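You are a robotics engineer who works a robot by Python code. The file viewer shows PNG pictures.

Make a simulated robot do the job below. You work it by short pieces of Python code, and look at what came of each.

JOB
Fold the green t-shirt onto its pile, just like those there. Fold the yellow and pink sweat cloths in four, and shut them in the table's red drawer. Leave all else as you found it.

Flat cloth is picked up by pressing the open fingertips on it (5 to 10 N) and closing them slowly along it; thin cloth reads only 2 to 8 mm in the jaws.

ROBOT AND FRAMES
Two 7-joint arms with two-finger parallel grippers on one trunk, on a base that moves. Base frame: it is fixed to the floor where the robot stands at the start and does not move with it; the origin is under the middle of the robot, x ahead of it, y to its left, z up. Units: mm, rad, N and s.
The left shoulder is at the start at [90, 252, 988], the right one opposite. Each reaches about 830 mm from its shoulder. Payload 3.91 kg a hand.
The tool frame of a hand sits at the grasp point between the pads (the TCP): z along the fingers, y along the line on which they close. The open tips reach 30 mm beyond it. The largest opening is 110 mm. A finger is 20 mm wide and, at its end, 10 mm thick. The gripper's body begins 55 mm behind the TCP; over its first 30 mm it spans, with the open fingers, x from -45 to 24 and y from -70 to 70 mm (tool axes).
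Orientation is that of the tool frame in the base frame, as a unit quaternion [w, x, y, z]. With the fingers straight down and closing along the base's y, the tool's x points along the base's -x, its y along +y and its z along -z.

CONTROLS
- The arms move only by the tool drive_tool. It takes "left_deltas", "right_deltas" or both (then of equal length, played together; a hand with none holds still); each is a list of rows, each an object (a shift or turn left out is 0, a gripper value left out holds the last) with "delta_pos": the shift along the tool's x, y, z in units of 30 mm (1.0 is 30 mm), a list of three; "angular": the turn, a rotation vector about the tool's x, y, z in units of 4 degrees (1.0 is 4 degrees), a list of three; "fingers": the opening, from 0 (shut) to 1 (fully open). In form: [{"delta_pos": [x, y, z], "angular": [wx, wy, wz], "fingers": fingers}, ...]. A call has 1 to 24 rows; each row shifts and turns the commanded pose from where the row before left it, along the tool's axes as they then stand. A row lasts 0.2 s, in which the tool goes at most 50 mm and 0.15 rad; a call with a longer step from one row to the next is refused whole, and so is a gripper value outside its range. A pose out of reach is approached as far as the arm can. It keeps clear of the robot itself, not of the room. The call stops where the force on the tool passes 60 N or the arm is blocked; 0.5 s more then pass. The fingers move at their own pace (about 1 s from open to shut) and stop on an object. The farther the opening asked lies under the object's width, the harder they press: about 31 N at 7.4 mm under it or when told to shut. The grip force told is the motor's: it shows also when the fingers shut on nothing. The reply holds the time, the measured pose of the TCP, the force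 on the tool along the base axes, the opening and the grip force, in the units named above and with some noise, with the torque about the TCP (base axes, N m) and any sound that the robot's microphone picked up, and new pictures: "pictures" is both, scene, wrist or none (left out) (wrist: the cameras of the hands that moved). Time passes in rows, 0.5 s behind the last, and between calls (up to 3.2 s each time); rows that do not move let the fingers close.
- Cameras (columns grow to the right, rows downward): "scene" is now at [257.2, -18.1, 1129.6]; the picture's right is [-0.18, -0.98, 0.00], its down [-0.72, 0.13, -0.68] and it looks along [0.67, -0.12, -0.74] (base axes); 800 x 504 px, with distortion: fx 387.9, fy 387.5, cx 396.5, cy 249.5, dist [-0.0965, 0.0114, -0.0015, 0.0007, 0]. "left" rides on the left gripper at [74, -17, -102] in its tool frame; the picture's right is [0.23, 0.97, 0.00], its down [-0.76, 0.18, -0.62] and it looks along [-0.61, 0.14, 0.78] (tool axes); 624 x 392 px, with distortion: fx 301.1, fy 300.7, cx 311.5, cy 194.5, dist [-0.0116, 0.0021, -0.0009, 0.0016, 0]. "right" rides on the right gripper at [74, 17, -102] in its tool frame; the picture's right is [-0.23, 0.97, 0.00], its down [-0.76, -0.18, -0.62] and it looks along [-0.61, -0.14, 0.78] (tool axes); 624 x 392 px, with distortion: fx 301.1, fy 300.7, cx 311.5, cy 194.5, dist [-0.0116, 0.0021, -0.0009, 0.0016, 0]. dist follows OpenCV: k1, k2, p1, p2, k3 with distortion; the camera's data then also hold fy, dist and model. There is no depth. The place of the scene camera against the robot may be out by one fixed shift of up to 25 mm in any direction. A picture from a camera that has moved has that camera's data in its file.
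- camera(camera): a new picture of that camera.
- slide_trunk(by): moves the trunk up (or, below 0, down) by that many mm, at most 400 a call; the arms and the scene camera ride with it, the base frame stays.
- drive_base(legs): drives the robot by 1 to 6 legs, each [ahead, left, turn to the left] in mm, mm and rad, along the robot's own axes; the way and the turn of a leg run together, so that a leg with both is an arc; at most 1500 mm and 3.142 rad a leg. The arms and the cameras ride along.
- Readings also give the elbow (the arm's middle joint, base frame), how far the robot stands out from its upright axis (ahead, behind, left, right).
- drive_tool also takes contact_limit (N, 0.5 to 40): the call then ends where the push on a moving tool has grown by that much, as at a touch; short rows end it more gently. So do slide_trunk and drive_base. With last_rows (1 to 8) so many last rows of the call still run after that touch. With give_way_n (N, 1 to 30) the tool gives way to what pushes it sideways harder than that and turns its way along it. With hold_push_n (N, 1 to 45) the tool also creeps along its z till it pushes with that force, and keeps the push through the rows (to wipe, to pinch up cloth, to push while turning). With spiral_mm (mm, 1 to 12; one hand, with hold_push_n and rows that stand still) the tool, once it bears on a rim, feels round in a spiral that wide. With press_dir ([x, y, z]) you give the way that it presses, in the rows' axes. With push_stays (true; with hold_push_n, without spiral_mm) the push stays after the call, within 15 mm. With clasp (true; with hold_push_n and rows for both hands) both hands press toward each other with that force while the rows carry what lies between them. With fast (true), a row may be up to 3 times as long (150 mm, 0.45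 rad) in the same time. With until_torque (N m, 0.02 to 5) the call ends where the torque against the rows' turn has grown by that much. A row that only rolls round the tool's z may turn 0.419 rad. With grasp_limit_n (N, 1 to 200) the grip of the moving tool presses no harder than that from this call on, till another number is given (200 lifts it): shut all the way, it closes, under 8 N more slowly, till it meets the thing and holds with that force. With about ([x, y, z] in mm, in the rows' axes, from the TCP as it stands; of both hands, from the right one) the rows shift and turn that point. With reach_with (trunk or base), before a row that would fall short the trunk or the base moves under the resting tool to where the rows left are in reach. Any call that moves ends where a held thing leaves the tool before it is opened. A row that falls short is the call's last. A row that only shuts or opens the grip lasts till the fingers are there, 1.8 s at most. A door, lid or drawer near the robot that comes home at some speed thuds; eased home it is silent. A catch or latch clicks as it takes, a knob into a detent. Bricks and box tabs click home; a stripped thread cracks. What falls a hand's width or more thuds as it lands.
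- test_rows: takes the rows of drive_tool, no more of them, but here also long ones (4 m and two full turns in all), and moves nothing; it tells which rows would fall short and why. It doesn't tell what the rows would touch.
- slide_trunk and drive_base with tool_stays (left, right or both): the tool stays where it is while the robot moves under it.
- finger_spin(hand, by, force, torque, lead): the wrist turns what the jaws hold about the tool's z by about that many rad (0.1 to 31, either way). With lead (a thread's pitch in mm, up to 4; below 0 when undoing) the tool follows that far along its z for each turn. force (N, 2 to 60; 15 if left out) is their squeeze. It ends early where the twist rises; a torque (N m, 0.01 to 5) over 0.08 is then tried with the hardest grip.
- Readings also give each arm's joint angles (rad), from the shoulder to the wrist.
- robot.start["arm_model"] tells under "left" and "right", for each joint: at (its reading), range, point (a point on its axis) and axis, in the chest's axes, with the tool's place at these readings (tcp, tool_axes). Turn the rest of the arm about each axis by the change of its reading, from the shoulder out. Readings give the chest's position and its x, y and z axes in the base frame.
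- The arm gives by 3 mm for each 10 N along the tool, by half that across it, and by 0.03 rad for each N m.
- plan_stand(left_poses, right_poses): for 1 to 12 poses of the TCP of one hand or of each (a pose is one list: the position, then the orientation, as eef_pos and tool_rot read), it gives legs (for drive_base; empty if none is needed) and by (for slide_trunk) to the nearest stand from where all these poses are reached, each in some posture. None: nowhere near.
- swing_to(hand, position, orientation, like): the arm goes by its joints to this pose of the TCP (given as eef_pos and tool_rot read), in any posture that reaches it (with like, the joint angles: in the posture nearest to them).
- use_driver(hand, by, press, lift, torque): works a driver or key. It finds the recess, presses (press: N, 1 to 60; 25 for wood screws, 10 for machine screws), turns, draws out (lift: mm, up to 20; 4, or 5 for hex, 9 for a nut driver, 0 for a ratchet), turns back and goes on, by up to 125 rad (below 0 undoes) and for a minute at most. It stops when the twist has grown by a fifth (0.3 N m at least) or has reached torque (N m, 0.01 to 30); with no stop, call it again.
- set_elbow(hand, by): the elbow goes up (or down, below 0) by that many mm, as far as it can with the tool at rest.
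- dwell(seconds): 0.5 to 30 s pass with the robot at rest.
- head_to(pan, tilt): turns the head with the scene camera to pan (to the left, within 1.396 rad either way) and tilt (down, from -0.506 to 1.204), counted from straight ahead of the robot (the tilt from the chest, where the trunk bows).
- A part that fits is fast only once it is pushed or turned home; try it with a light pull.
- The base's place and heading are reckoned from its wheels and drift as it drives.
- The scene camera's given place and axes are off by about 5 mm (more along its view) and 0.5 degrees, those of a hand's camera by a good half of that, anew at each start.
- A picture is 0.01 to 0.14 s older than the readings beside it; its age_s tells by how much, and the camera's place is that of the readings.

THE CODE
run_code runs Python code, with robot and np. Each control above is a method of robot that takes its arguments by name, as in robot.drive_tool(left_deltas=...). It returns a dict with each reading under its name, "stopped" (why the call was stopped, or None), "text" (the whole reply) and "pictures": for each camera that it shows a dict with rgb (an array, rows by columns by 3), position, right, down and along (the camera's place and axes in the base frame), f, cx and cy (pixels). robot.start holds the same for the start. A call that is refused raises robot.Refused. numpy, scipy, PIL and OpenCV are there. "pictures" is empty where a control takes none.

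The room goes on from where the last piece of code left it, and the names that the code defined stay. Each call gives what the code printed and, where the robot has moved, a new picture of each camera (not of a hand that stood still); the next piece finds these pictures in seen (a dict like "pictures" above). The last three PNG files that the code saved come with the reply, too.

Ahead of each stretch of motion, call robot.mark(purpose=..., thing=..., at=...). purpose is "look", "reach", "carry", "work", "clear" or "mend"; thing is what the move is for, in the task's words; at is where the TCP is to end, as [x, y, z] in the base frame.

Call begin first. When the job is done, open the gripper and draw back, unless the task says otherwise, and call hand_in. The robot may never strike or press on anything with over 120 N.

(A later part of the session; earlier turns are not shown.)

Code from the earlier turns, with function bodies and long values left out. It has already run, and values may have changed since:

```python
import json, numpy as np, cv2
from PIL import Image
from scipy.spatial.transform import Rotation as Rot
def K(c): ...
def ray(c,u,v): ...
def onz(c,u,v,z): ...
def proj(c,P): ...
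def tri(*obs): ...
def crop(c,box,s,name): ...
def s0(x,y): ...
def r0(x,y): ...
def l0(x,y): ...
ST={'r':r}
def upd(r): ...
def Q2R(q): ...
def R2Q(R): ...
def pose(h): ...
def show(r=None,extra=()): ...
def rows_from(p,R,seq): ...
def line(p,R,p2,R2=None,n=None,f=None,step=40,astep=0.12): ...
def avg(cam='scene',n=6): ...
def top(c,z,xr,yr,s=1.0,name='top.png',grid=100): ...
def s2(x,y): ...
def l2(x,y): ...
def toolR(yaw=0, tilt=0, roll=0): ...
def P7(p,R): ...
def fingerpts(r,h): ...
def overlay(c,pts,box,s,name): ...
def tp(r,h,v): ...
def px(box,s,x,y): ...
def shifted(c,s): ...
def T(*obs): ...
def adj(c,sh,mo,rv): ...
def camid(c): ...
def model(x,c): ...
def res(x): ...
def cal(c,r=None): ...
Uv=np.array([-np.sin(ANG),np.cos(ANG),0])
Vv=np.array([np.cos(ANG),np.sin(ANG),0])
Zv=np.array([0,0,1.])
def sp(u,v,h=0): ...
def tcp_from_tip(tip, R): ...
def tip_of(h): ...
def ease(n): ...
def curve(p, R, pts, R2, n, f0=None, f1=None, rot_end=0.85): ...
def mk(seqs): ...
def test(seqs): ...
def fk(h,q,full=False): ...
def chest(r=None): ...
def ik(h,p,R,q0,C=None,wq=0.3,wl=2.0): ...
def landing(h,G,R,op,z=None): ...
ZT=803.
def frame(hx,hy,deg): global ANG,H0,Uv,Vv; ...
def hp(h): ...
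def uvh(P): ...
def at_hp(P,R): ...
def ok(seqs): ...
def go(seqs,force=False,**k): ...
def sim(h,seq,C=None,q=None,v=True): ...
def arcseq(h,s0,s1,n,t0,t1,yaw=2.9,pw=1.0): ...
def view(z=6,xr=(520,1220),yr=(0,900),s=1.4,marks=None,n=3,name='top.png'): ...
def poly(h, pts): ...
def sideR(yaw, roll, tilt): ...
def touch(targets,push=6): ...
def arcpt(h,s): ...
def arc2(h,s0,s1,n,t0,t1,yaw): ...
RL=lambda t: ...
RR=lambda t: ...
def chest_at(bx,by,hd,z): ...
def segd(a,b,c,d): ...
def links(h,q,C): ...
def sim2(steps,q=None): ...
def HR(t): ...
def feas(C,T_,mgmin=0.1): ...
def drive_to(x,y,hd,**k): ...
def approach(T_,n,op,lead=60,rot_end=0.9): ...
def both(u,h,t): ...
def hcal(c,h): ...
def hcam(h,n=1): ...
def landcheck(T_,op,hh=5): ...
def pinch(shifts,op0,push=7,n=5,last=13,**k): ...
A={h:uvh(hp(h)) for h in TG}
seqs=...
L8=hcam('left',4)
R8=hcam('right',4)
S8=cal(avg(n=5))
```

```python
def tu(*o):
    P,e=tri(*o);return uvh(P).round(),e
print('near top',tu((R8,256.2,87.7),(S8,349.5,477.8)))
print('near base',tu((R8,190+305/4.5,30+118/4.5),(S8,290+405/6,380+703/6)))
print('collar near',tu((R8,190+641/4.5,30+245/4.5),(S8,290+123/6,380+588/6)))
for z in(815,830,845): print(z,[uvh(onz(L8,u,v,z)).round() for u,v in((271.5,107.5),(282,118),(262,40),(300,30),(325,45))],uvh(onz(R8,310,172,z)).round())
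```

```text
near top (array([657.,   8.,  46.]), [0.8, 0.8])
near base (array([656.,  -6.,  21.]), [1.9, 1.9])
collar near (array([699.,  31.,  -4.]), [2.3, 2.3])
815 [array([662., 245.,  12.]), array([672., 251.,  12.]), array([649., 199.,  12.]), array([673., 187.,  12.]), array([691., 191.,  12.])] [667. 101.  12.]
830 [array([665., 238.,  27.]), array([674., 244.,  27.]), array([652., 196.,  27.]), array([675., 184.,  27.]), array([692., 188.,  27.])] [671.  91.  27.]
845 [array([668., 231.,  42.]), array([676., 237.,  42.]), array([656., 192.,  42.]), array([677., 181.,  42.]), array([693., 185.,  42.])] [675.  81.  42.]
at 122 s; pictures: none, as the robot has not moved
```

```python
robot.mark(purpose="work", thing="green t-shirt, smooth the hem flat", at=sp(650,222,40).round().tolist())
Ri=HR(5)
seqs={}
for h,v in(('left',224),('right',19)):
    p,R=pose(h);e=at_hp(sp(622,v,24),Ri)
    seqs[h]=curve(p,R,[e+Zv*85+Uv*5,e+Zv*45,e],Ri,8,39/110,0.06,rot_end=0.6)
r=go(seqs)
r=touch({'left':(sp(622,224,7),Ri),'right':(sp(622,19,7),Ri)},3)
def spread(shifts,op1,push=3,n=8):
    kw={}
    for h,s in shifts.items():
        p,R=pose(h);d=R.inv().apply(np.array(s,float))/30/n;o0=ST['r'][h+'_opening']
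        kw[h+'_deltas']=[{'delta_pos':d.tolist(),'fingers':float((o0+(op1-o0)*(i+1)/n)/110)} for i in range(n)]+[{}]
    return upd(robot.drive_tool(**kw,hold_push_n=push,press_dir=R.inv().apply([0,0,-1]).tolist()))
r=spread({h:Uv*29-Zv*0 for h in A},64);show();print({h:uvh(hp(h)).round(1) for h in A})
```

```text
{'left': (array([621.4, 224.3,   9.2]), [0.2, 0.2, 2.5]), 'right': (array([622.4,  19.2,   9.2]), [0.2, -0.7, 3.0])}
t 129.1 stopped: None
left [895.6, 729.1, 843.8] [-0.001, -0.018, 0.999, 0.039] F [0.2, -1.3, 3.3] open 64.0 grip 0.6 elb [858.9, 1021.1, 1029.8] q [1.749, 0.445, -1.426, 1.684, 1.293, -1.686, 1.58]
right [690.3, 723.3, 843.8] [-0.002, -0.016, 0.999, 0.041] F [0.0, -1.8, 3.3] open 63.8 grip 0.2 elb [673.1, 400.1, 1046.9] q [1.845, 0.169, -1.682, 2.089, 1.316, -1.466, 1.573]
base [390.4, 793.2, -0.33] chest [439.3, 774.6, 1131.3] [0.835, -0.2856, -0.4703] trunk [-386.0, 128.0] out [550.0, 300.0, 440.0, 340.0]
{'left': array([649.7, 224. ,  10.9]), 'right': array([650.5,  18.6,  10.9])}
at 129 s; pictures: scene, right, left
```

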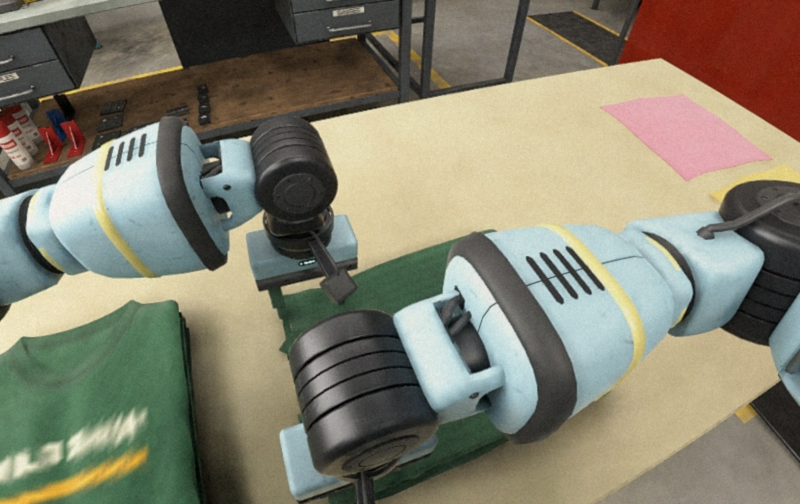

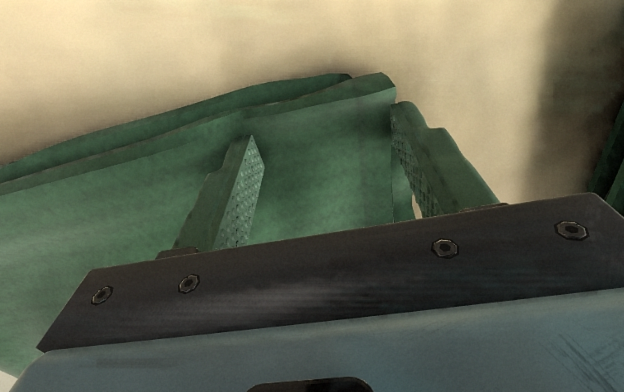

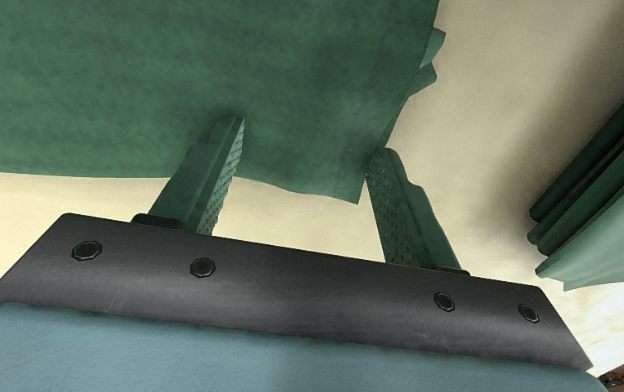

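```python
PC=np.array([780.,1012.]);PA=4.5
def pp(a,b,h): # pile frame: a along the collar direction from the pile's middle, b to the left
    t=np.radians(PA);return np.array([PC[0]+a*np.cos(t)-b*np.sin(t),PC[1]+a*np.sin(t)+b*np.cos(t),ZT+h])
def form(mid,yaw,tilt,flip,half=99):
    # yaw: heading from the fold towards the collar as it lay (91.8 at first); left hand is on its right side
    d=Rot.from_euler('z',yaw,degrees=True).apply([0,-1,0])
    return {'left':(mid+d*half,sideR(yaw,-90-(180 if flip else 0),tilt)),'right':(mid-d*half,sideR(yaw,-90,tilt))}
for flip in(0,1):
  for by2,hd2 in((930,0.05),):
    Ca=chest_at(400,620,-0.33,1238);Cb=chest_at(330,by2,hd2,1238)
    q={h:np.array(ST['r'][h+'_joint angles']) for h in A}
    if flip:q['left'][6]-=np.pi
    m0=sp(540,124,365);rel=Rot.from_euler('z',0.33).apply(m0-[400,620,0]);m1=np.array([330,by2,0])+Rot.from_euler('z',hd2).apply(rel);y1=91.8+np.degrees(0.33+hd2);m2=pp(195,0,375)
    print('flip',flip,m1.round())
    sim2([('pinch',Ca,form(sp(371,124,4),91.8,7,flip)),('mid',Ca,form(sp(450,124,180),91.8,0,flip)),('up',Ca,form(m0,91.8,0,flip)),('ride',Cb,form(m1,y1,0,flip)),
      ('half',Cb,form((m1+m2)/2,(y1+184.5)/2,-6,flip)),('turned',Cb,form(m2,184.5,-15,flip)),('laying',Cb,form(pp(20,0,220),184.5,-25,flip)),('rel',Cb,form(pp(-130,0,70),184.5,-45,flip)),('out',Cb,form(pp(-175,0,95),184.5,-30,flip))],q)
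```

```text
flip 0 [ 701. 1077. 1168.]
pinch | l err0 mg0.31 q[ 1.4 -0.1 -1.6  0.8  1.2 -1.4  1.3] elbz1110 head431 | r err0 mg0.61 q[ 1.5  0.5 -1.9  1.9  1.2 -1.1  1.2] elbz1133 head470 | arms 182
mid | l err0 mg0.38 q[ 1.7  0.4 -1.5  1.5  1.4 -1.6  1.5] elbz1191 head449 | r err0 mg0.49 q[ 1.8  0.2 -1.7  2.   1.5 -1.5  1.4] elbz1239 head308 | arms 195
up | l err0 mg0.17 q[ 2.   0.6 -1.4  1.7  1.8 -1.8  1.5] elbz1301 head410 | r err0 mg0.36 q[ 2.2 -0.  -1.4  1.7  2.  -1.6  1.5] elbz1355 head209 | arms 194
ride | l err0 mg0.23 q[ 2.1  0.6 -1.5  1.7  1.8 -1.8  1.5] elbz1316 head409 | r err0 mg0.37 q[ 2.2 -0.  -1.4  1.7  2.  -1.6  1.4] elbz1365 head208 | arms 194
half | l err0 mg0.34 q[ 2.1  0.5 -1.6  1.3  1.8 -1.7  1.8] elbz1324 head447 | r err0 mg0.31 q[ 2.2  0.1 -1.6  1.4  1.8 -1.7  0.3] elbz1353 head322 | arms 198
turned | l err0 mg0.46 q[ 2.1  0.3 -1.7  1.   1.6 -1.5  2.3] elbz1330 head419 | r err0 mg0.35 q[ 2.1 -0.1 -1.7  0.6  1.7 -1.5 -0.9] elbz1327 head335 | arms 198
laying | l err0 mg0.00 q[ 1.8  0.7 -1.6  2.1  1.1 -1.5  3. ] elbz1222 head378 | r err0 mg0.58 q[ 1.9  0.4 -1.7  1.9  1.2 -1.4  0. ] elbz1263 head351 | arms 198
rel | l err0 mg0.00 q[ 0.7  0.7 -1.4  2.5 -0.2 -1.7  3. ] elbz994 head419 | r err0 mg0.18 q[ 1.5  0.2 -2.1  2.3  0.3 -1.8  0.6] elbz1118 head394 | arms 198
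out | l err27 mg0.00 q[ 0.5  0.6 -1.1  2.5  0.  -1.9  2.8] elbz954 head377 | r err0 mg0.11 q[ 1.6  0.2 -2.   2.4  0.6 -1.8  0.6] elbz1141 head337 | arms 179
flip 1 [ 701. 1077. 1168.]
pinch | l err0 mg0.31 q[ 1.4 -0.1 -1.6  0.8  1.2 -1.4 -1.9] elbz1110 head431 | r err0 mg0.61 q[ 1.5  0.5 -1.9  1.9  1.2 -1.1  1.2] elbz1133 head470 | arms 182
mid | l err0 mg0.38 q[ 1.7  0.4 -1.5  1.5  1.4 -1.6 -1.6] elbz1191 head449 | r err0 mg0.49 q[ 1.8  0.2 -1.7  2.   1.5 -1.5  1.4] elbz1239 head308 | arms 195
up | l err0 mg0.17 q[ 2.   0.6 -1.4  1.7  1.8 -1.8 -1.7] elbz1301 head410 | r err0 mg0.36 q[ 2.2 -0.  -1.4  1.7  2.  -1.6  1.5] elbz1355 head209 | arms 194
ride | l err0 mg0.22 q[ 2.1  0.6 -1.5  1.7  1.8 -1.8 -1.7] elbz1316 head409 | r err0 mg0.37 q[ 2.2 -0.  -1.4  1.7  2.  -1.6  1.4] elbz1365 head208 | arms 194
half | l err0 mg0.34 q[ 2.1  0.5 -1.6  1.3  1.8 -1.7 -1.4] elbz1323 head447 | r err0 mg0.31 q[ 2.2  0.1 -1.6  1.4  1.8 -1.7  0.3] elbz1353 head322 | arms 198
turned | l err0 mg0.46 q[ 2.1  0.3 -1.6  1.   1.6 -1.5 -0.9] elbz1330 head419 | r err0 mg0.35 q[ 2.1 -0.1 -1.7  0.6  1.7 -1.5 -0.9] elbz1327 head335 | arms 198
laying | l err0 mg0.39 q[ 1.9  0.7 -1.7  2.1  1.2 -1.4 -0.1] elbz1253 head378 | r err0 mg0.58 q[ 1.9  0.4 -1.7  1.9  1.2 -1.4  0. ] elbz1263 head351 | arms 198
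rel | l err0 mg0.04 q[ 1.3  0.7 -2.1  2.5 -0.  -1.8  0.4] elbz1092 head419 | r err0 mg0.18 q[ 1.5  0.2 -2.1  2.3  0.3 -1.8  0.6] elbz1118 head394 | arms 198
out | l err27 mg0.00 q[ 1.4  0.6 -2.   2.5  0.4 -1.7  0.5] elbz1118 head377 | r err0 mg0.11 q[ 1.6  0.2 -2.   2.4  0.6 -1.8  0.6] elbz1141 head337 | arms 179
at 129 s; pictures: none, as the robot has not moved
```

```python
robot.mark(purpose="reach", thing="green t-shirt, folded end", at=sp(371,223,60).round().tolist())
r=upd(robot.slide_trunk(by=100));show()
r=drive_to(400,625,-0.33);show()
c=view(z=12,xr=(600,1050),yr=(250,900),s=1.8,marks=[sp(-20,-8),sp(720,-8),sp(-20,256),sp(720,256),sp(352,-20),sp(352,290),sp(690,-20),sp(690,290)])
```

```text
t 131.0 stopped: None
left [895.6, 730.3, 939.9] [-0.002, -0.019, 0.999, 0.044] F [0.1, 0.0, 0.6] open 63.7 grip 0.1 elb [792.1, 999.1, 1074.1] q [1.255, 0.305, -1.063, 1.487, 0.981, -1.888, 1.339]
right [690.1, 722.9, 941.2] [-0.003, -0.017, 0.999, 0.044] F [-0.6, -0.5, 0.5] open 63.6 grip 0.1 elb [607.1, 412.1, 1087.9] q [1.349, 0.199, -1.464, 1.97, 1.178, -1.663, 1.351]
base [390.4, 793.2, -0.33] chest [399.6, 788.2, 1238.1] [0.9187, -0.3143, -0.2391] trunk [-486.0, 28.0] out [550.0, 280.0, 400.0, 350.0]
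t 133.6 stopped: None
left [907.7, 568.4, 942.1] [-0.001, -0.02, 0.999, 0.043] F [0.1, 0.2, 0.3] open 63.7 grip 0.1 elb [805.0, 836.9, 1074.9] q [1.26, 0.304, -1.063, 1.487, 0.984, -1.89, 1.339]
right [702.7, 561.5, 943.1] [-0.002, -0.017, 0.999, 0.044] F [0.2, -0.3, 0.0] open 63.6 grip 0.1 elb [619.9, 251.1, 1089.0] q [1.354, 0.195, -1.464, 1.97, 1.178, -1.665, 1.353]
base [401.1, 626.6, -0.326] chest [411.3, 626.1, 1238.2] [0.9192, -0.3131, -0.2389] trunk [-486.0, 28.0] out [550.0, 280.0, 400.0, 350.0]
at 134 s; pictures: scene, right, left, top.png
```

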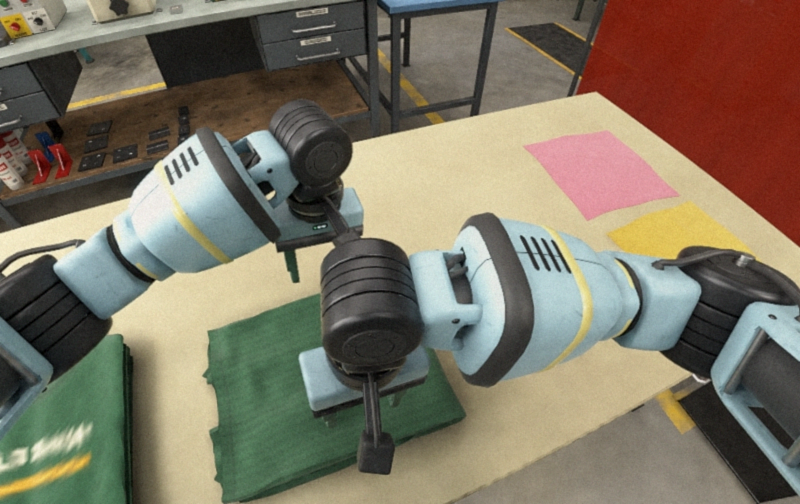

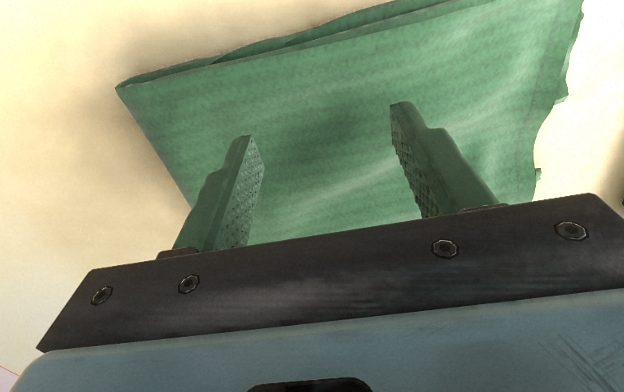

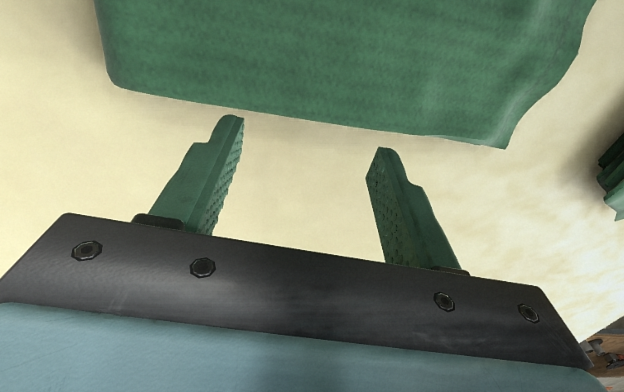

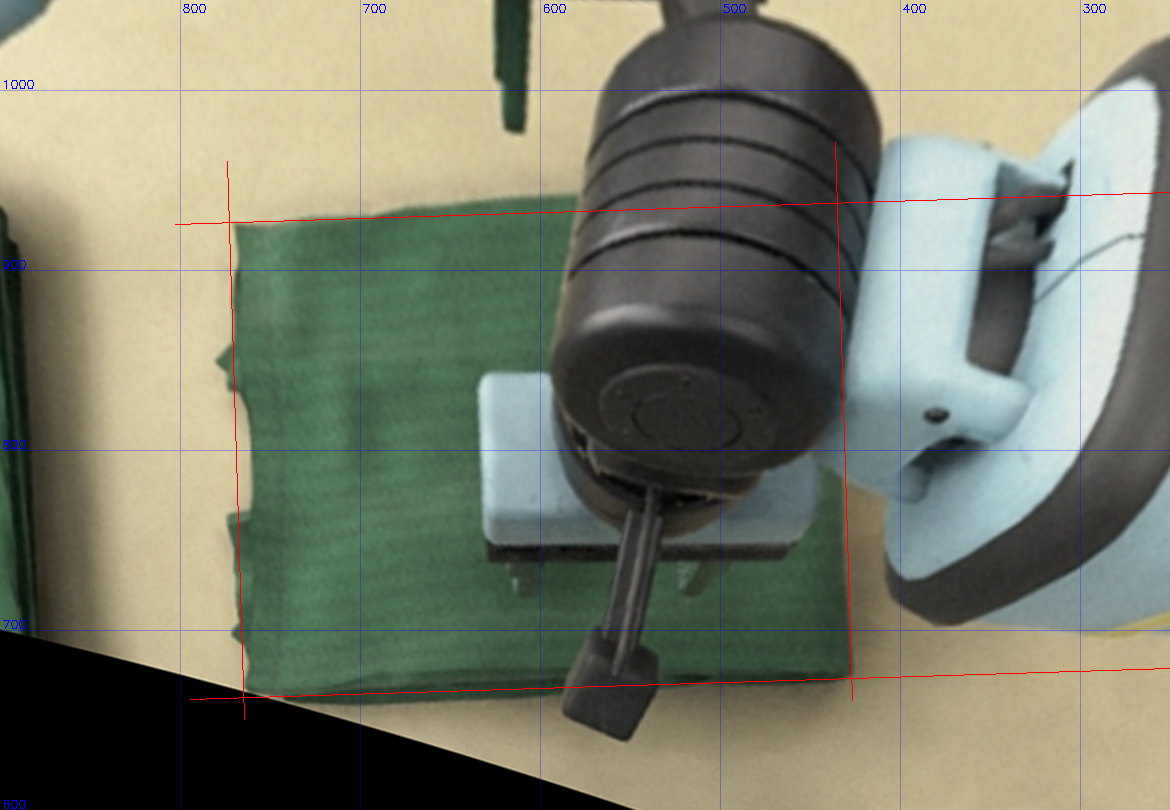

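```python
cl=hcam('left');cr=hcam('right')
for n,cc,u,v,z in(('fold near',cr,115,88,812),('fold',cr,190,205,812),('fold far',cl,112,84,812),('fold',cl,95,3,812),('far side',cl,300,113,816),('hem far',cl,506,149,814)):
    print(n,uvh(onz(cc,u,v,z)).round())
FL=lambda yaw,t:sideR(yaw,-270,t);FR=lambda yaw,t:sideR(yaw,-90,t)
TG={'left':(sp(371,226,4),FL(91.8,6.5)),'right':(sp(371,24,4),FR(91.8,6.5))}
n=22;seqs={}
for h in TG:
    P0=hp(h);P1=TG[h][0]+Zv*28;s=[]
    for i,e in enumerate(ease(n)):
        k=(i+1)/n;P=P0+(P1-P0)*np.array([e,e,e**2]);R=sideR(91.8,-90-(180*k if h=='left' else 0),5+1.5*k)
        s.append((at_hp(P,R),R,(64+(50-64)*min(1,k*5))/110))
    seqs[h]=s
r=go(seqs);show()
landcheck(TG,50,6)
```

```text
fold near [348.  -3.   9.]
fold [349. 115.   9.]
fold far [356. 262.   9.]
fold [354. 211.   9.]
far side [495. 255.  13.]
hem far [693. 251.  11.]
Traceback (most recent call last):
  File "code56", line 14, in <module>
    r=go(seqs);show()
  File "code21", line 8, in go
    r=upd(robot.drive_tool(**mk(seqs),**k))
          ~~~~~~~~~~~~~~~~^^^^^^^^^^^^^^^^
Refused: row 1 steps farther than a row can; nothing moved
at 134 s; pictures: scene
```

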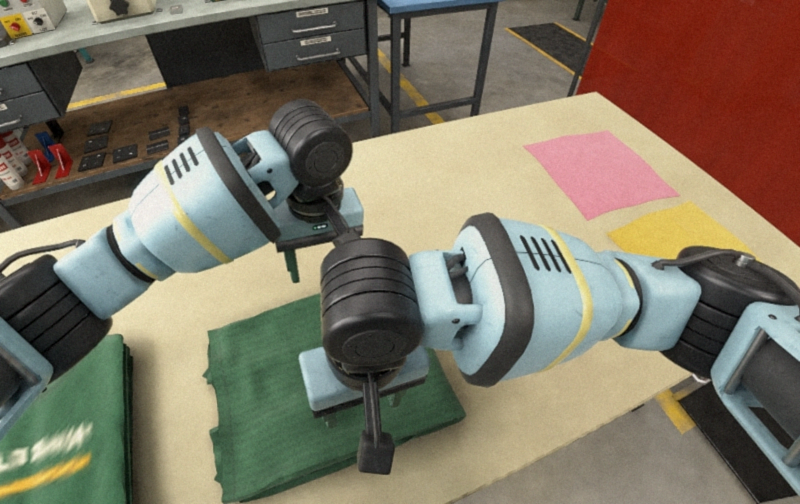

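```python
TG={'left':(sp(374,228,4),FL(91.8,6.5)),'right':(sp(368,26,4),FR(91.8,6.5))}
n=23;seqs={}
for h in TG:
    P0=hp(h);P1=TG[h][0]+Zv*28;s=[]
    for i,e in enumerate(ease(n)):
        k=(i+1)/n;P=P0+(P1-P0)*np.array([e,e,e**2]);R=sideR(91.8,-90-(180*k if h=='left' else 0),5+1.5*k)
        s.append((at_hp(P,R),R,(64+(50-64)*min(1,k*5))/110))
    seqs[h]=s
r=go(seqs);show()
landcheck(TG,50,6)
```

```text
t 138.6 stopped: None
left [907.6, 451.6, 864.3] [-0.058, 0.998, 0.012, -0.002] F [0.2, 0.1, 0.3] open 51.7 grip 0.0 elb [786.0, 704.9, 1118.0] q [1.454, -0.079, -1.517, 0.82, 1.216, -1.497, -1.868]
right [707.1, 439.9, 864.6] [-0.002, -0.018, 0.998, 0.056] F [0.1, -0.4, 0.2] open 51.6 grip 0.1 elb [541.1, 160.1, 1071.9] q [1.239, 0.546, -1.487, 1.974, 1.093, -1.463, 1.044]
base [401.1, 626.5, -0.326] chest [411.6, 625.7, 1237.9] [0.9188, -0.3129, -0.2405] trunk [-486.0, 28.0] out [630.0, 280.0, 310.0, 460.0]
at 139 s; pictures: scene, right, left, a.png
```

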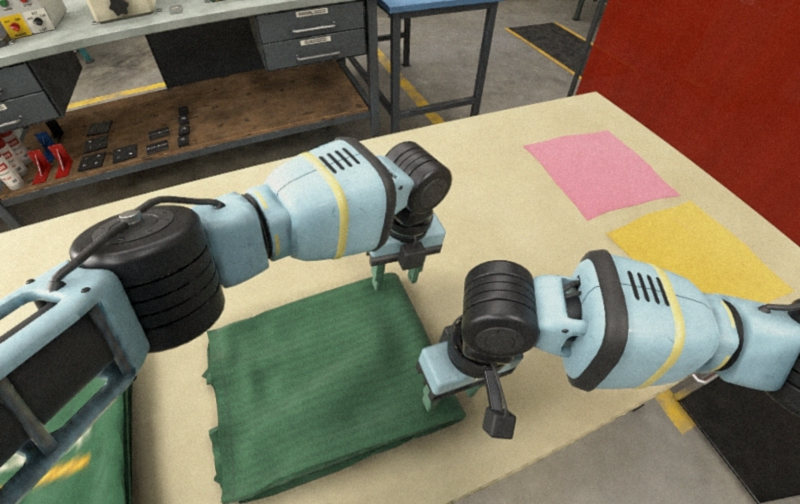

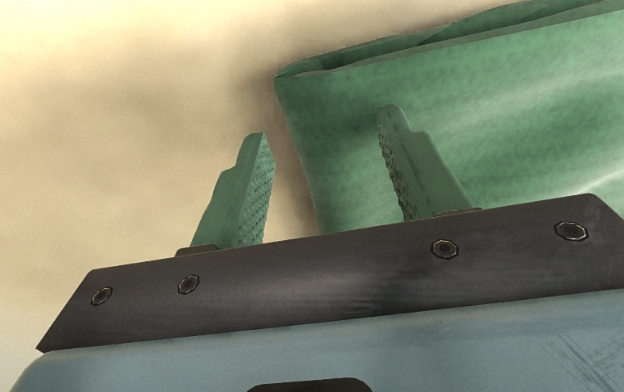

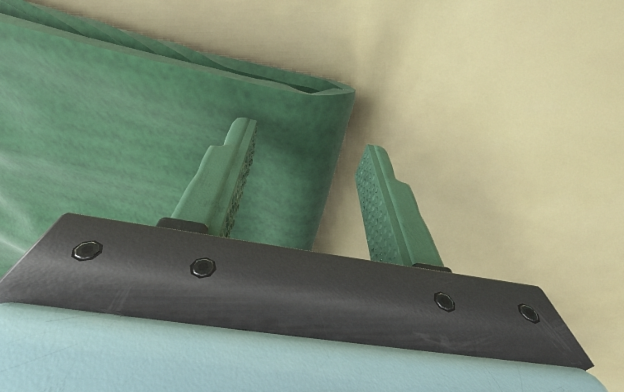

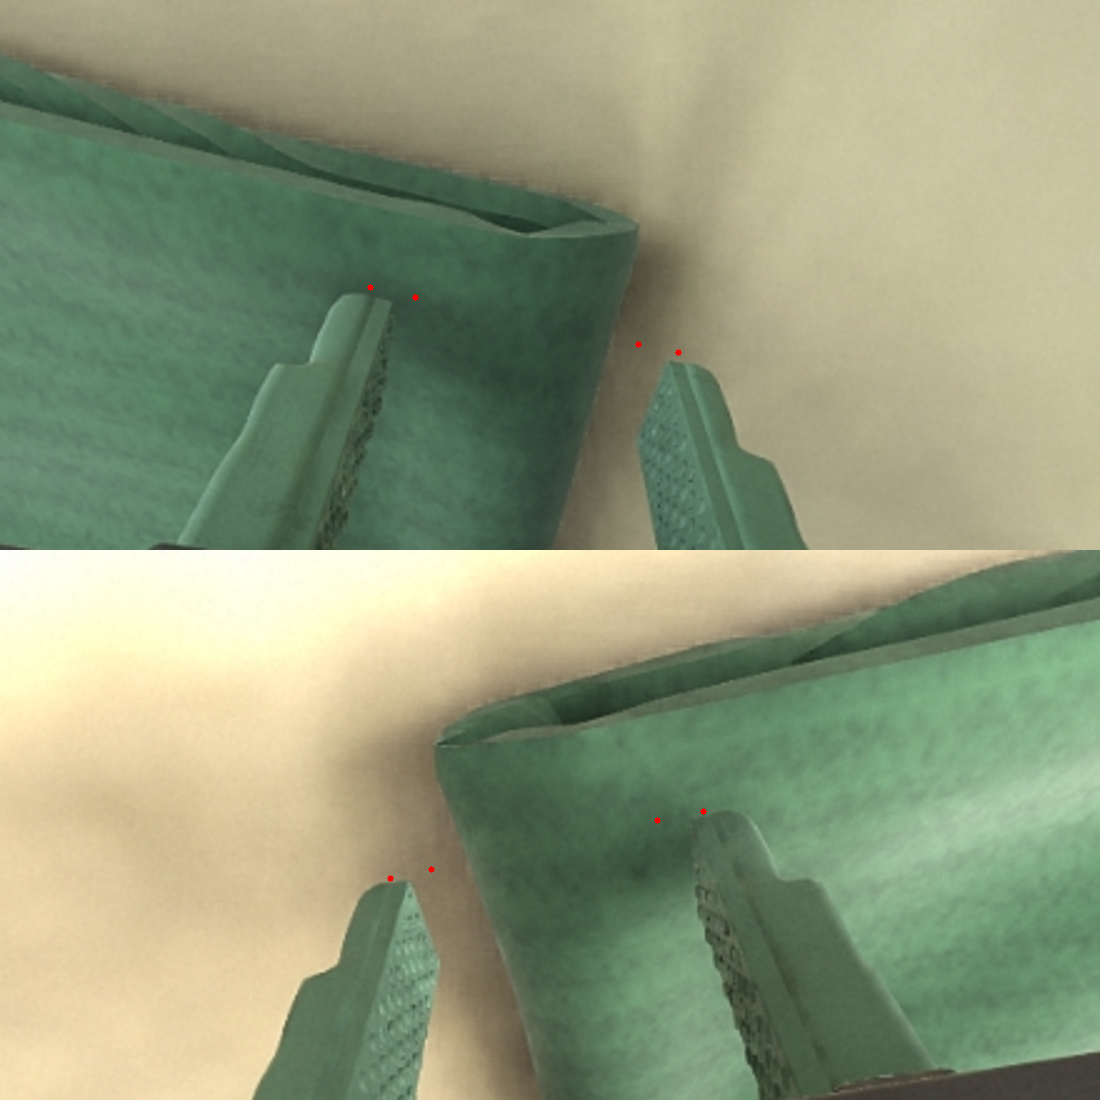

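```python
def touch(targets,push=6,above=8,below=3):
    seqs={}
    for h,(P,R2) in targets.items():
        p,R=pose(h);e=at_hp(P,R2)
        seqs[h]=line(p,R,e+[0,0,above],R2,n=3)+line(e+[0,0,above],R2,e+[0,0,-below],R2,n=4)
    r=upd(robot.drive_tool(**mk(seqs),contact_limit=min(3,push)))
    r=upd(robot.drive_tool(**{h+'_deltas':[{}]*4 for h in targets},hold_push_n=push))
    print({h:(uvh(hp(h)).round(1),r[h+'_contact_force']) for h in targets})
    return r
def pinch2(spec,push=7,n=6,last=16,end=6):
    # spec: hand -> (unit direction in which the hand shifts so that the inner finger stays, final orientation)
    seqs={}
    for h,(d,R2) in spec.items():
        P=hp(h);R=pose(h)[1];o0=ST['r'][h+'_opening'];w=(R.inv()*R2).as_rotvec();s=[]
        for o in list(np.linspace(o0,last,n+1)[1:])+[0,0,0,0]:
            k=(o0-max(o,end))/(o0-end);Rk=R*Rot.from_rotvec(w*k**2)
            s.append((at_hp(P+np.array(d)*k*(o0-end)/2,Rk),Rk,o/110))
        seqs[h]=s
    return upd(robot.drive_tool(**mk(seqs),hold_push_n=push))
TG={'left':(sp(376,228,4),FL(91.8,6.5)),'right':(sp(370,26,4),FR(91.8,6.5))}
r=touch(TG,7)
assert min(r[h+'_contact_force'][2] for h in TG)>3
robot.mark(purpose="work", thing="green t-shirt, pinch the folded end", at=sp(395,228,34).round().tolist())
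r=pinch2({'left':(Uv,FL(91.8,13)),'right':(Uv,FR(91.8,13))},end=10,last=20);show();print({h:uvh(hp(h)).round(1) for h in TG})
```

```text
{'left': (array([376.8, 228.4,   4. ]), [0.1, 0.7, 6.2]), 'right': (array([370.2,  26. ,   3.5]), [-0.1, -1.6, 5.9])}
t 144.4 stopped: None
left [907.0, 470.1, 839.7] [-0.11, 0.994, 0.017, -0.002] F [-2.0, 0.0, 7.6] open 8.5 grip 17.9 elb [773.9, 692.1, 1112.1] q [1.431, -0.129, -1.583, 0.698, 1.222, -1.517, -1.902]
right [706.4, 459.0, 838.0] [0.002, -0.014, 0.994, 0.11] F [0.8, -2.8, 6.1] open 7.4 grip 19.6 elb [532.0, 165.9, 1056.2] q [1.171, 0.538, -1.489, 1.918, 1.084, -1.332, 0.998]
base [401.1, 626.5, -0.326] chest [410.7, 625.8, 1238.3] [0.9195, -0.3131, -0.2377] trunk [-487.0, 28.0] out [620.0, 280.0, 310.0, 460.0]
{'left': array([394.7, 227.3,   7.4]), 'right': array([389.9,  26.7,   5.7])}
at 144 s; pictures: scene, right, left
```

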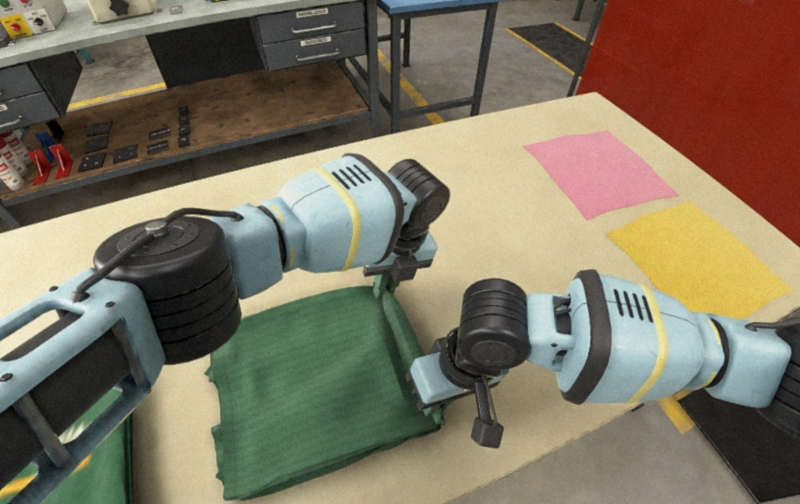

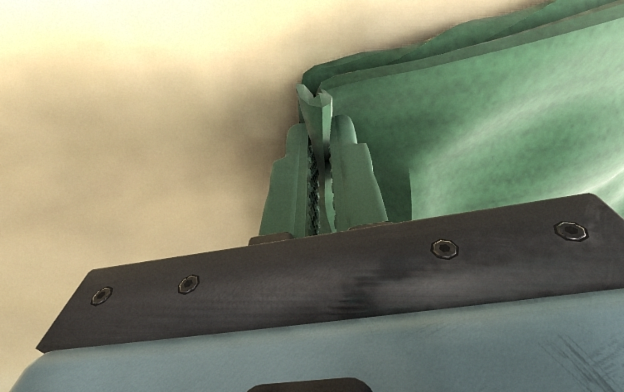

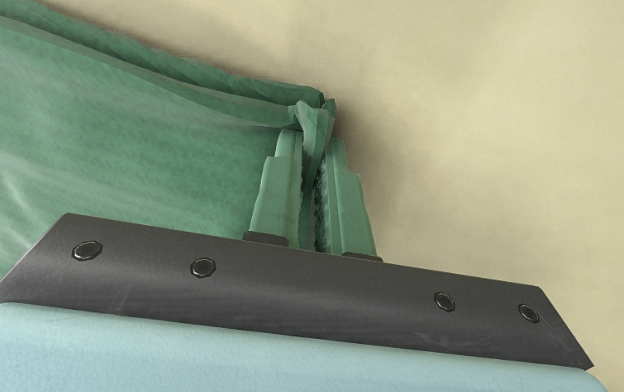

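```python
crop(avg('left',4),(120,20,400,230),4,'a.png');crop(avg('right',4),(250,10,530,230),4,'b.png');crop(avg(n=6),(190,270,470,504),4,'c.png')
```

```text
at 145 s; pictures: a.png, b.png, c.png
```

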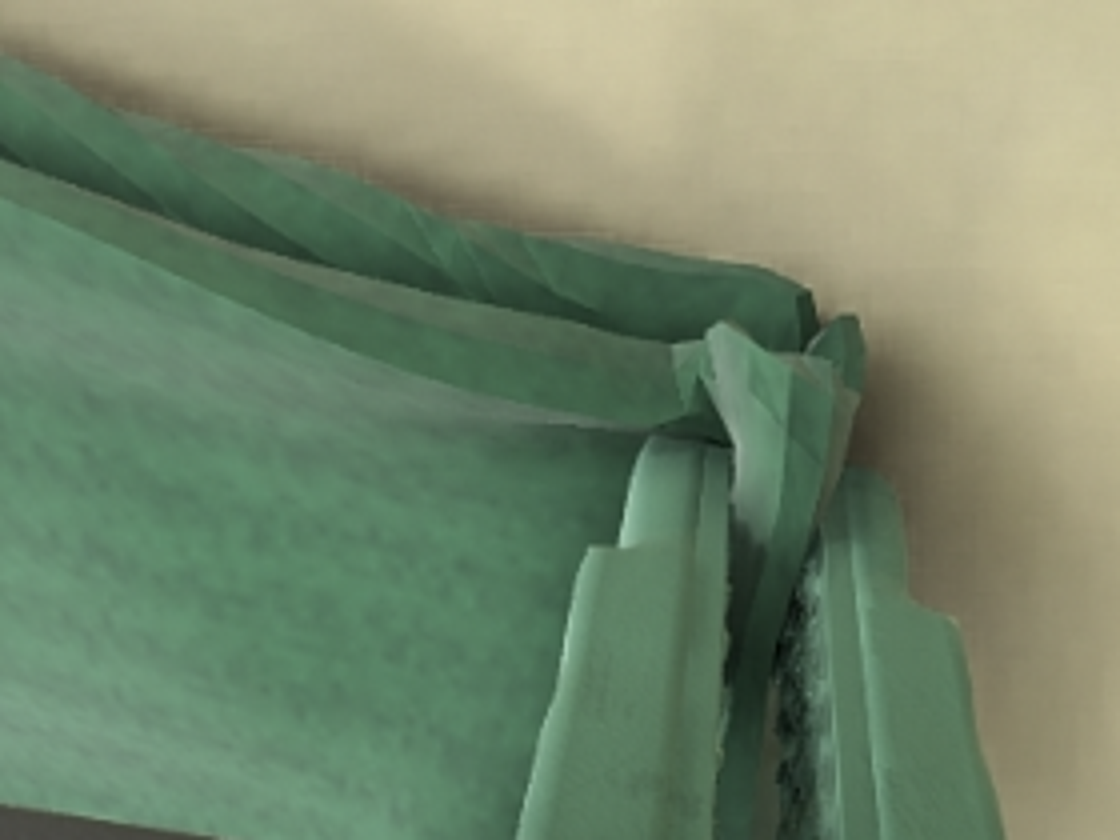

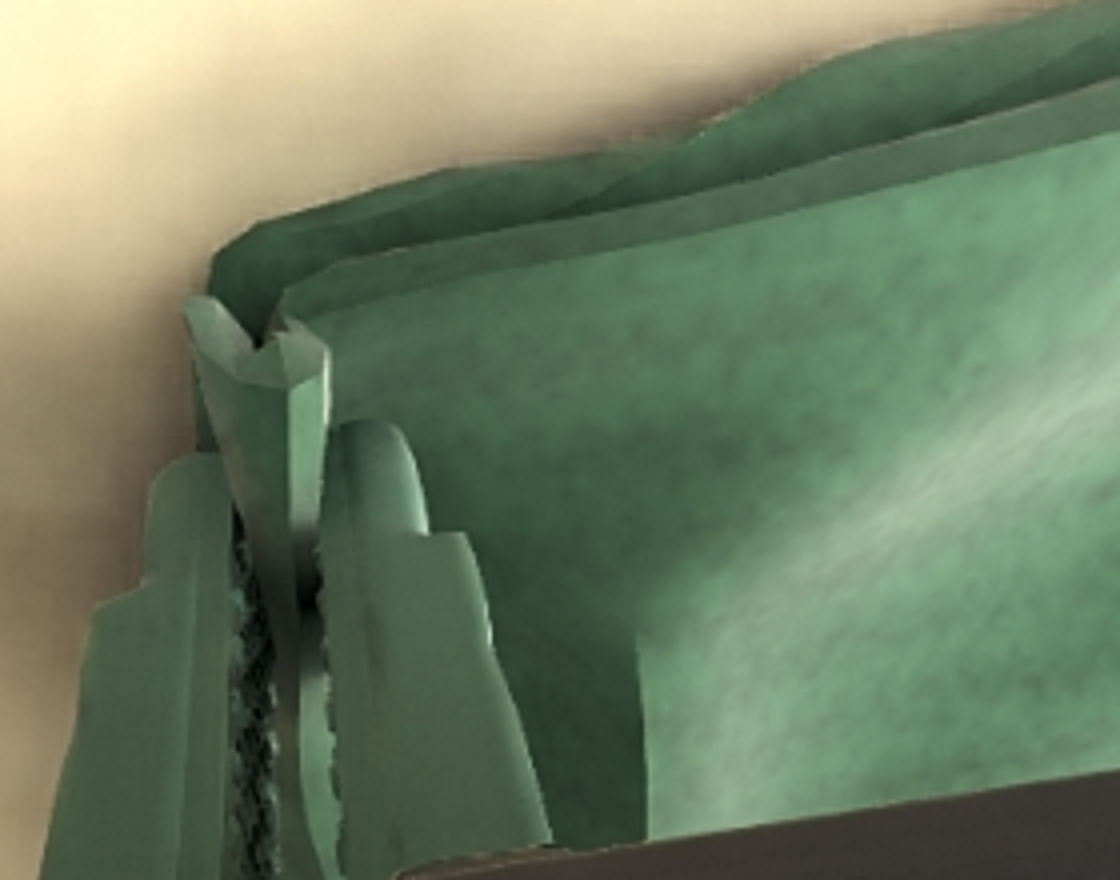

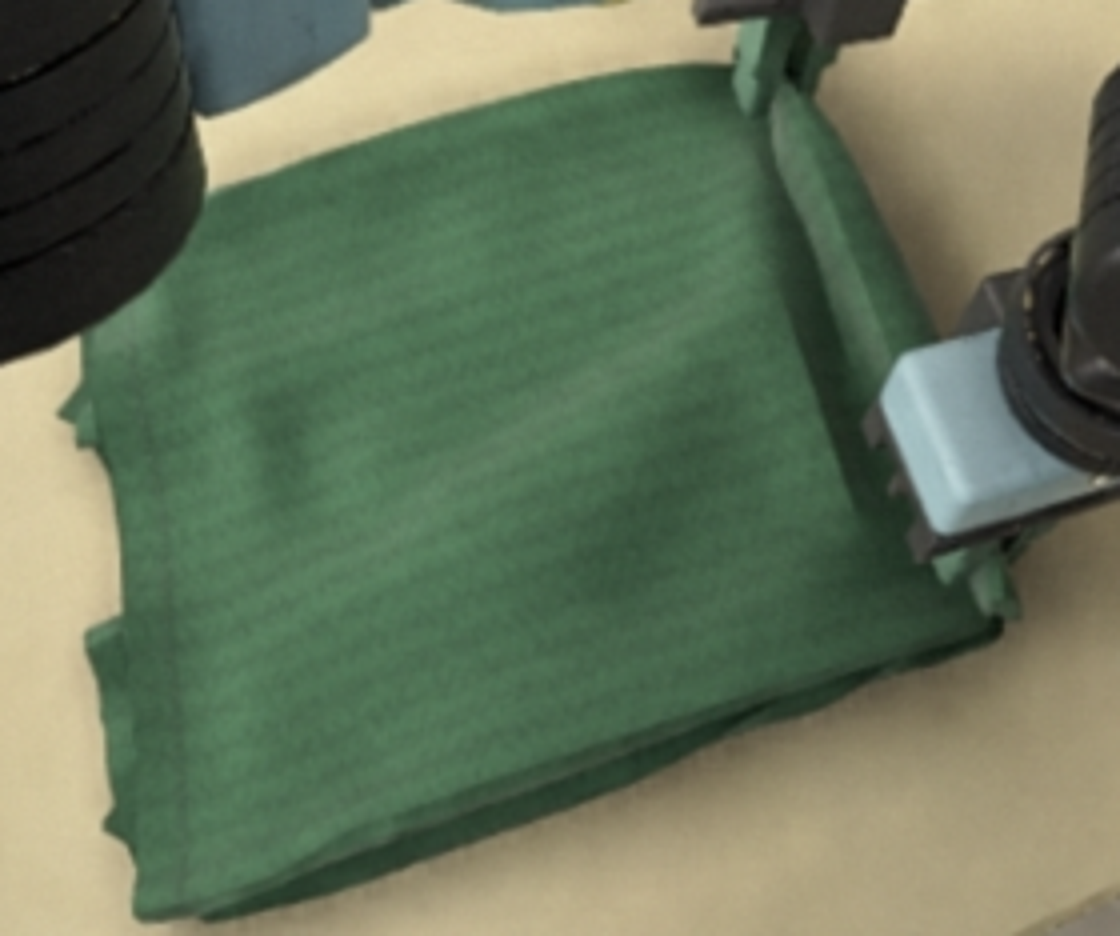

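```python
robot.mark(purpose="carry", thing="green t-shirt, onto its pile", at=pp(-140,100,95).round().tolist())
seqs={}
for h,v,F in(('left',228,FL),('right',25,FR)):
    p,R=pose(h);e=at_hp(sp(545,v,385),F(91.8,0))
    seqs[h]=curve(p,R,[p+Uv*25+Zv*90,e-Zv*110-Uv*15,e],F(91.8,0),20,None,0.0)
r=go(seqs);show()
```

```text
t 149.6 stopped: None
left [904.7, 628.7, 1215.1] [-0.001, 1.0, 0.014, 0.001] F [-0.2, -0.1, -0.9] open 7.8 grip 15.9 elb [827.0, 916.0, 1324.0] q [2.115, 0.578, -1.48, 1.613, 1.84, -1.813, -1.707]
right [701.3, 621.2, 1215.8] [-0.004, -0.018, 1.0, 0.001] F [0.0, -0.2, -0.6] open 7.2 grip 18.7 elb [658.8, 321.8, 1342.1] q [2.124, -0.045, -1.318, 1.73, 1.93, -1.744, 1.484]
base [401.1, 626.5, -0.326] chest [411.7, 625.8, 1238.1] [0.9192, -0.313, -0.239] trunk [-487.0, 28.0] out [560.0, 280.0, 480.0, 310.0]
at 150 s; pictures: scene, right, left
```

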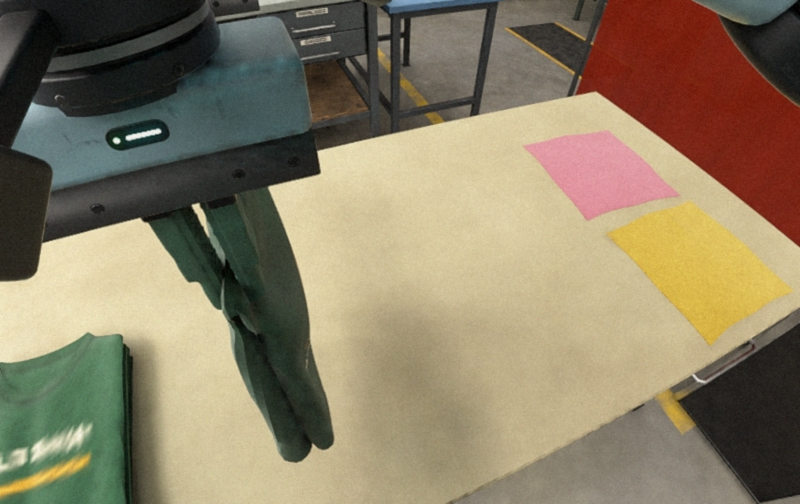

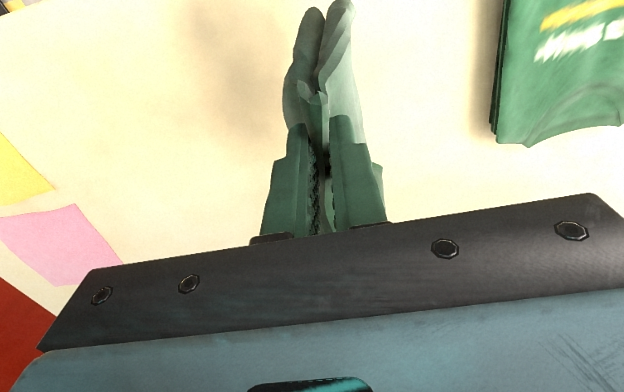

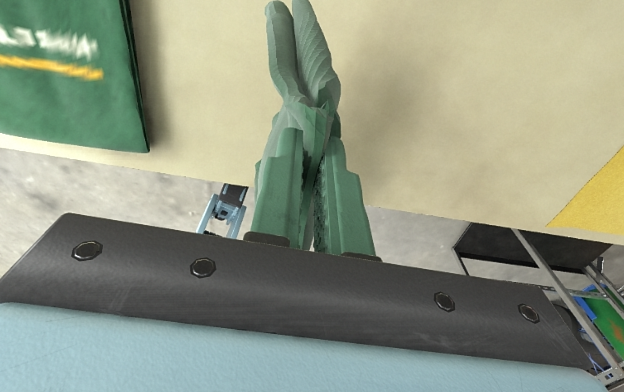

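```python
c=cal(avg(n=3));cr=hcam('right')
def onv(c,u,v,v0):
    o,d=ray(c,u,v);return uvh(o+d*((v0-uvh(o)[1])/(d@Vv))).round()
for v0 in(-5,5,15): print(onv(c,293,461,v0),onv(c,323,448,v0),onv(cr,313,8,v0))
print(tu((c,323,448),(cr,313,8)))
crop(c,(200,260,380,480),4.5,'a.png')
```

```text
[577.  -5. 102.] [541.  -5. 112.] [548.  -5. 165.]
[584.   5.  62.] [545.   5.  73.] [546.   5.  73.]
[590.  15.  22.] [548.  15.  34.] [544.  15. -19.]
(array([546.,   6.,  68.]), [0.6, 0.6])
at 150 s; pictures: a.png
```

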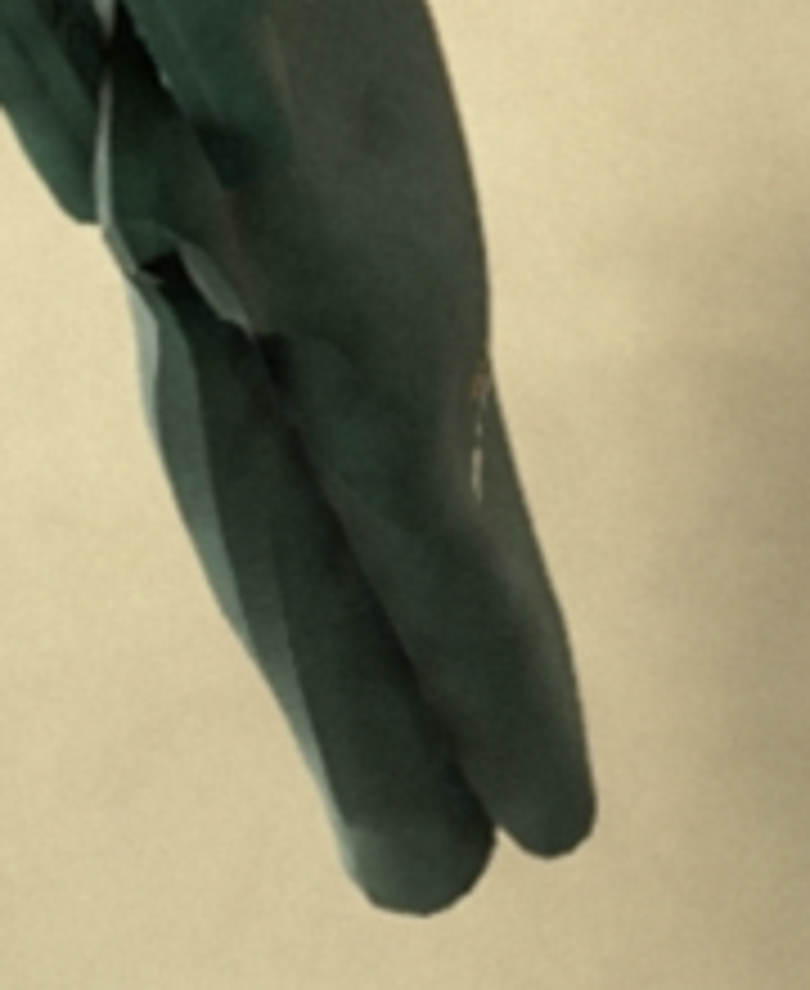

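```python
B2=np.array([300,975,0.06]);b=np.array(ST['r']['robot x, y, heading'])
m2=pp(205,0,390);rel=Rot.from_euler('z',-B2[2]).apply(m2-[B2[0],B2[1],0]);m1=np.array([b[0],b[1],0])+Rot.from_euler('z',b[2]).apply(rel);y1=184.5-np.degrees(B2[2]-b[2])
m0=(hp('left')+hp('right'))/2;HALF=np.linalg.norm(hp('left')-hp('right'))/2;print(m0,m1,y1,HALF)
seqs={'left':[],'right':[]}
for e in ease(20):
    T_=form(m0+(m1-m0)*e,91.8+(y1-91.8)*e,-25*e,1,HALF)
    for h in seqs: seqs[h].append((at_hp(*T_[h]),T_[h][1],0.0))
r=go(seqs);show()
Image.fromarray(robot.camera(camera='scene')['pictures']['scene']['rgb']).save('a.png')
r=drive_to(*B2);show();print((hp('left')+hp('right'))/2,m2)
```

```text
[ 802.90907523  625.00824449 1185.45056981] [1055.09931407  418.02349543 1193.        ] 162.38382910795022 101.91978256903387
t 154.7 stopped: None
left [1073.3, 518.6, 1219.9] [0.176, 0.789, 0.575, 0.127] F [0.0, -0.1, -0.4] open 7.5 grip 15.4 elb [825.0, 792.0, 1326.9] q [2.1, 0.204, -1.6, 0.923, 1.484, -1.438, -0.827]
right [1011.9, 323.6, 1220.2] [0.129, -0.576, 0.788, -0.175] F [-0.8, 0.2, -1.8] open 6.9 grip 18.2 elb [647.0, 259.9, 1323.1] q [2.08, 0.143, -1.56, 0.846, 1.461, -1.443, -0.88]
base [401.1, 626.5, -0.326] chest [411.7, 625.9, 1238.4] [0.9194, -0.3131, -0.2381] trunk [-487.0, 28.0] out [700.0, 280.0, 360.0, 340.0]
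t 158.7 stopped: None
left [969.6, 1119.2, 1220.1] [0.147, 0.664, 0.716, 0.159] F [0.0, -0.5, -0.5] open 7.5 grip 14.9 elb [638.1, 1279.9, 1327.0] q [2.1, 0.202, -1.6, 0.92, 1.484, -1.442, -0.824]
right [984.3, 914.7, 1219.6] [-0.16, 0.714, -0.666, 0.148] F [-1.4, 0.1, -2.3] open 6.9 grip 18.5 elb [670.2, 720.1, 1322.9] q [2.08, 0.148, -1.56, 0.855, 1.459, -1.443, -0.873]
base [305.5, 973.1, 0.052] chest [315.1, 973.0, 1238.6] [0.9699, 0.0505, -0.238] trunk [-487.0, 28.0] out [700.0, 280.0, 360.0, 340.0]
[ 989.6335602  1017.90662269 1192.67997965] [ 984.36805342 1028.08411462 1193.        ]
at 159 s; pictures: scene, right, left, a.png
```

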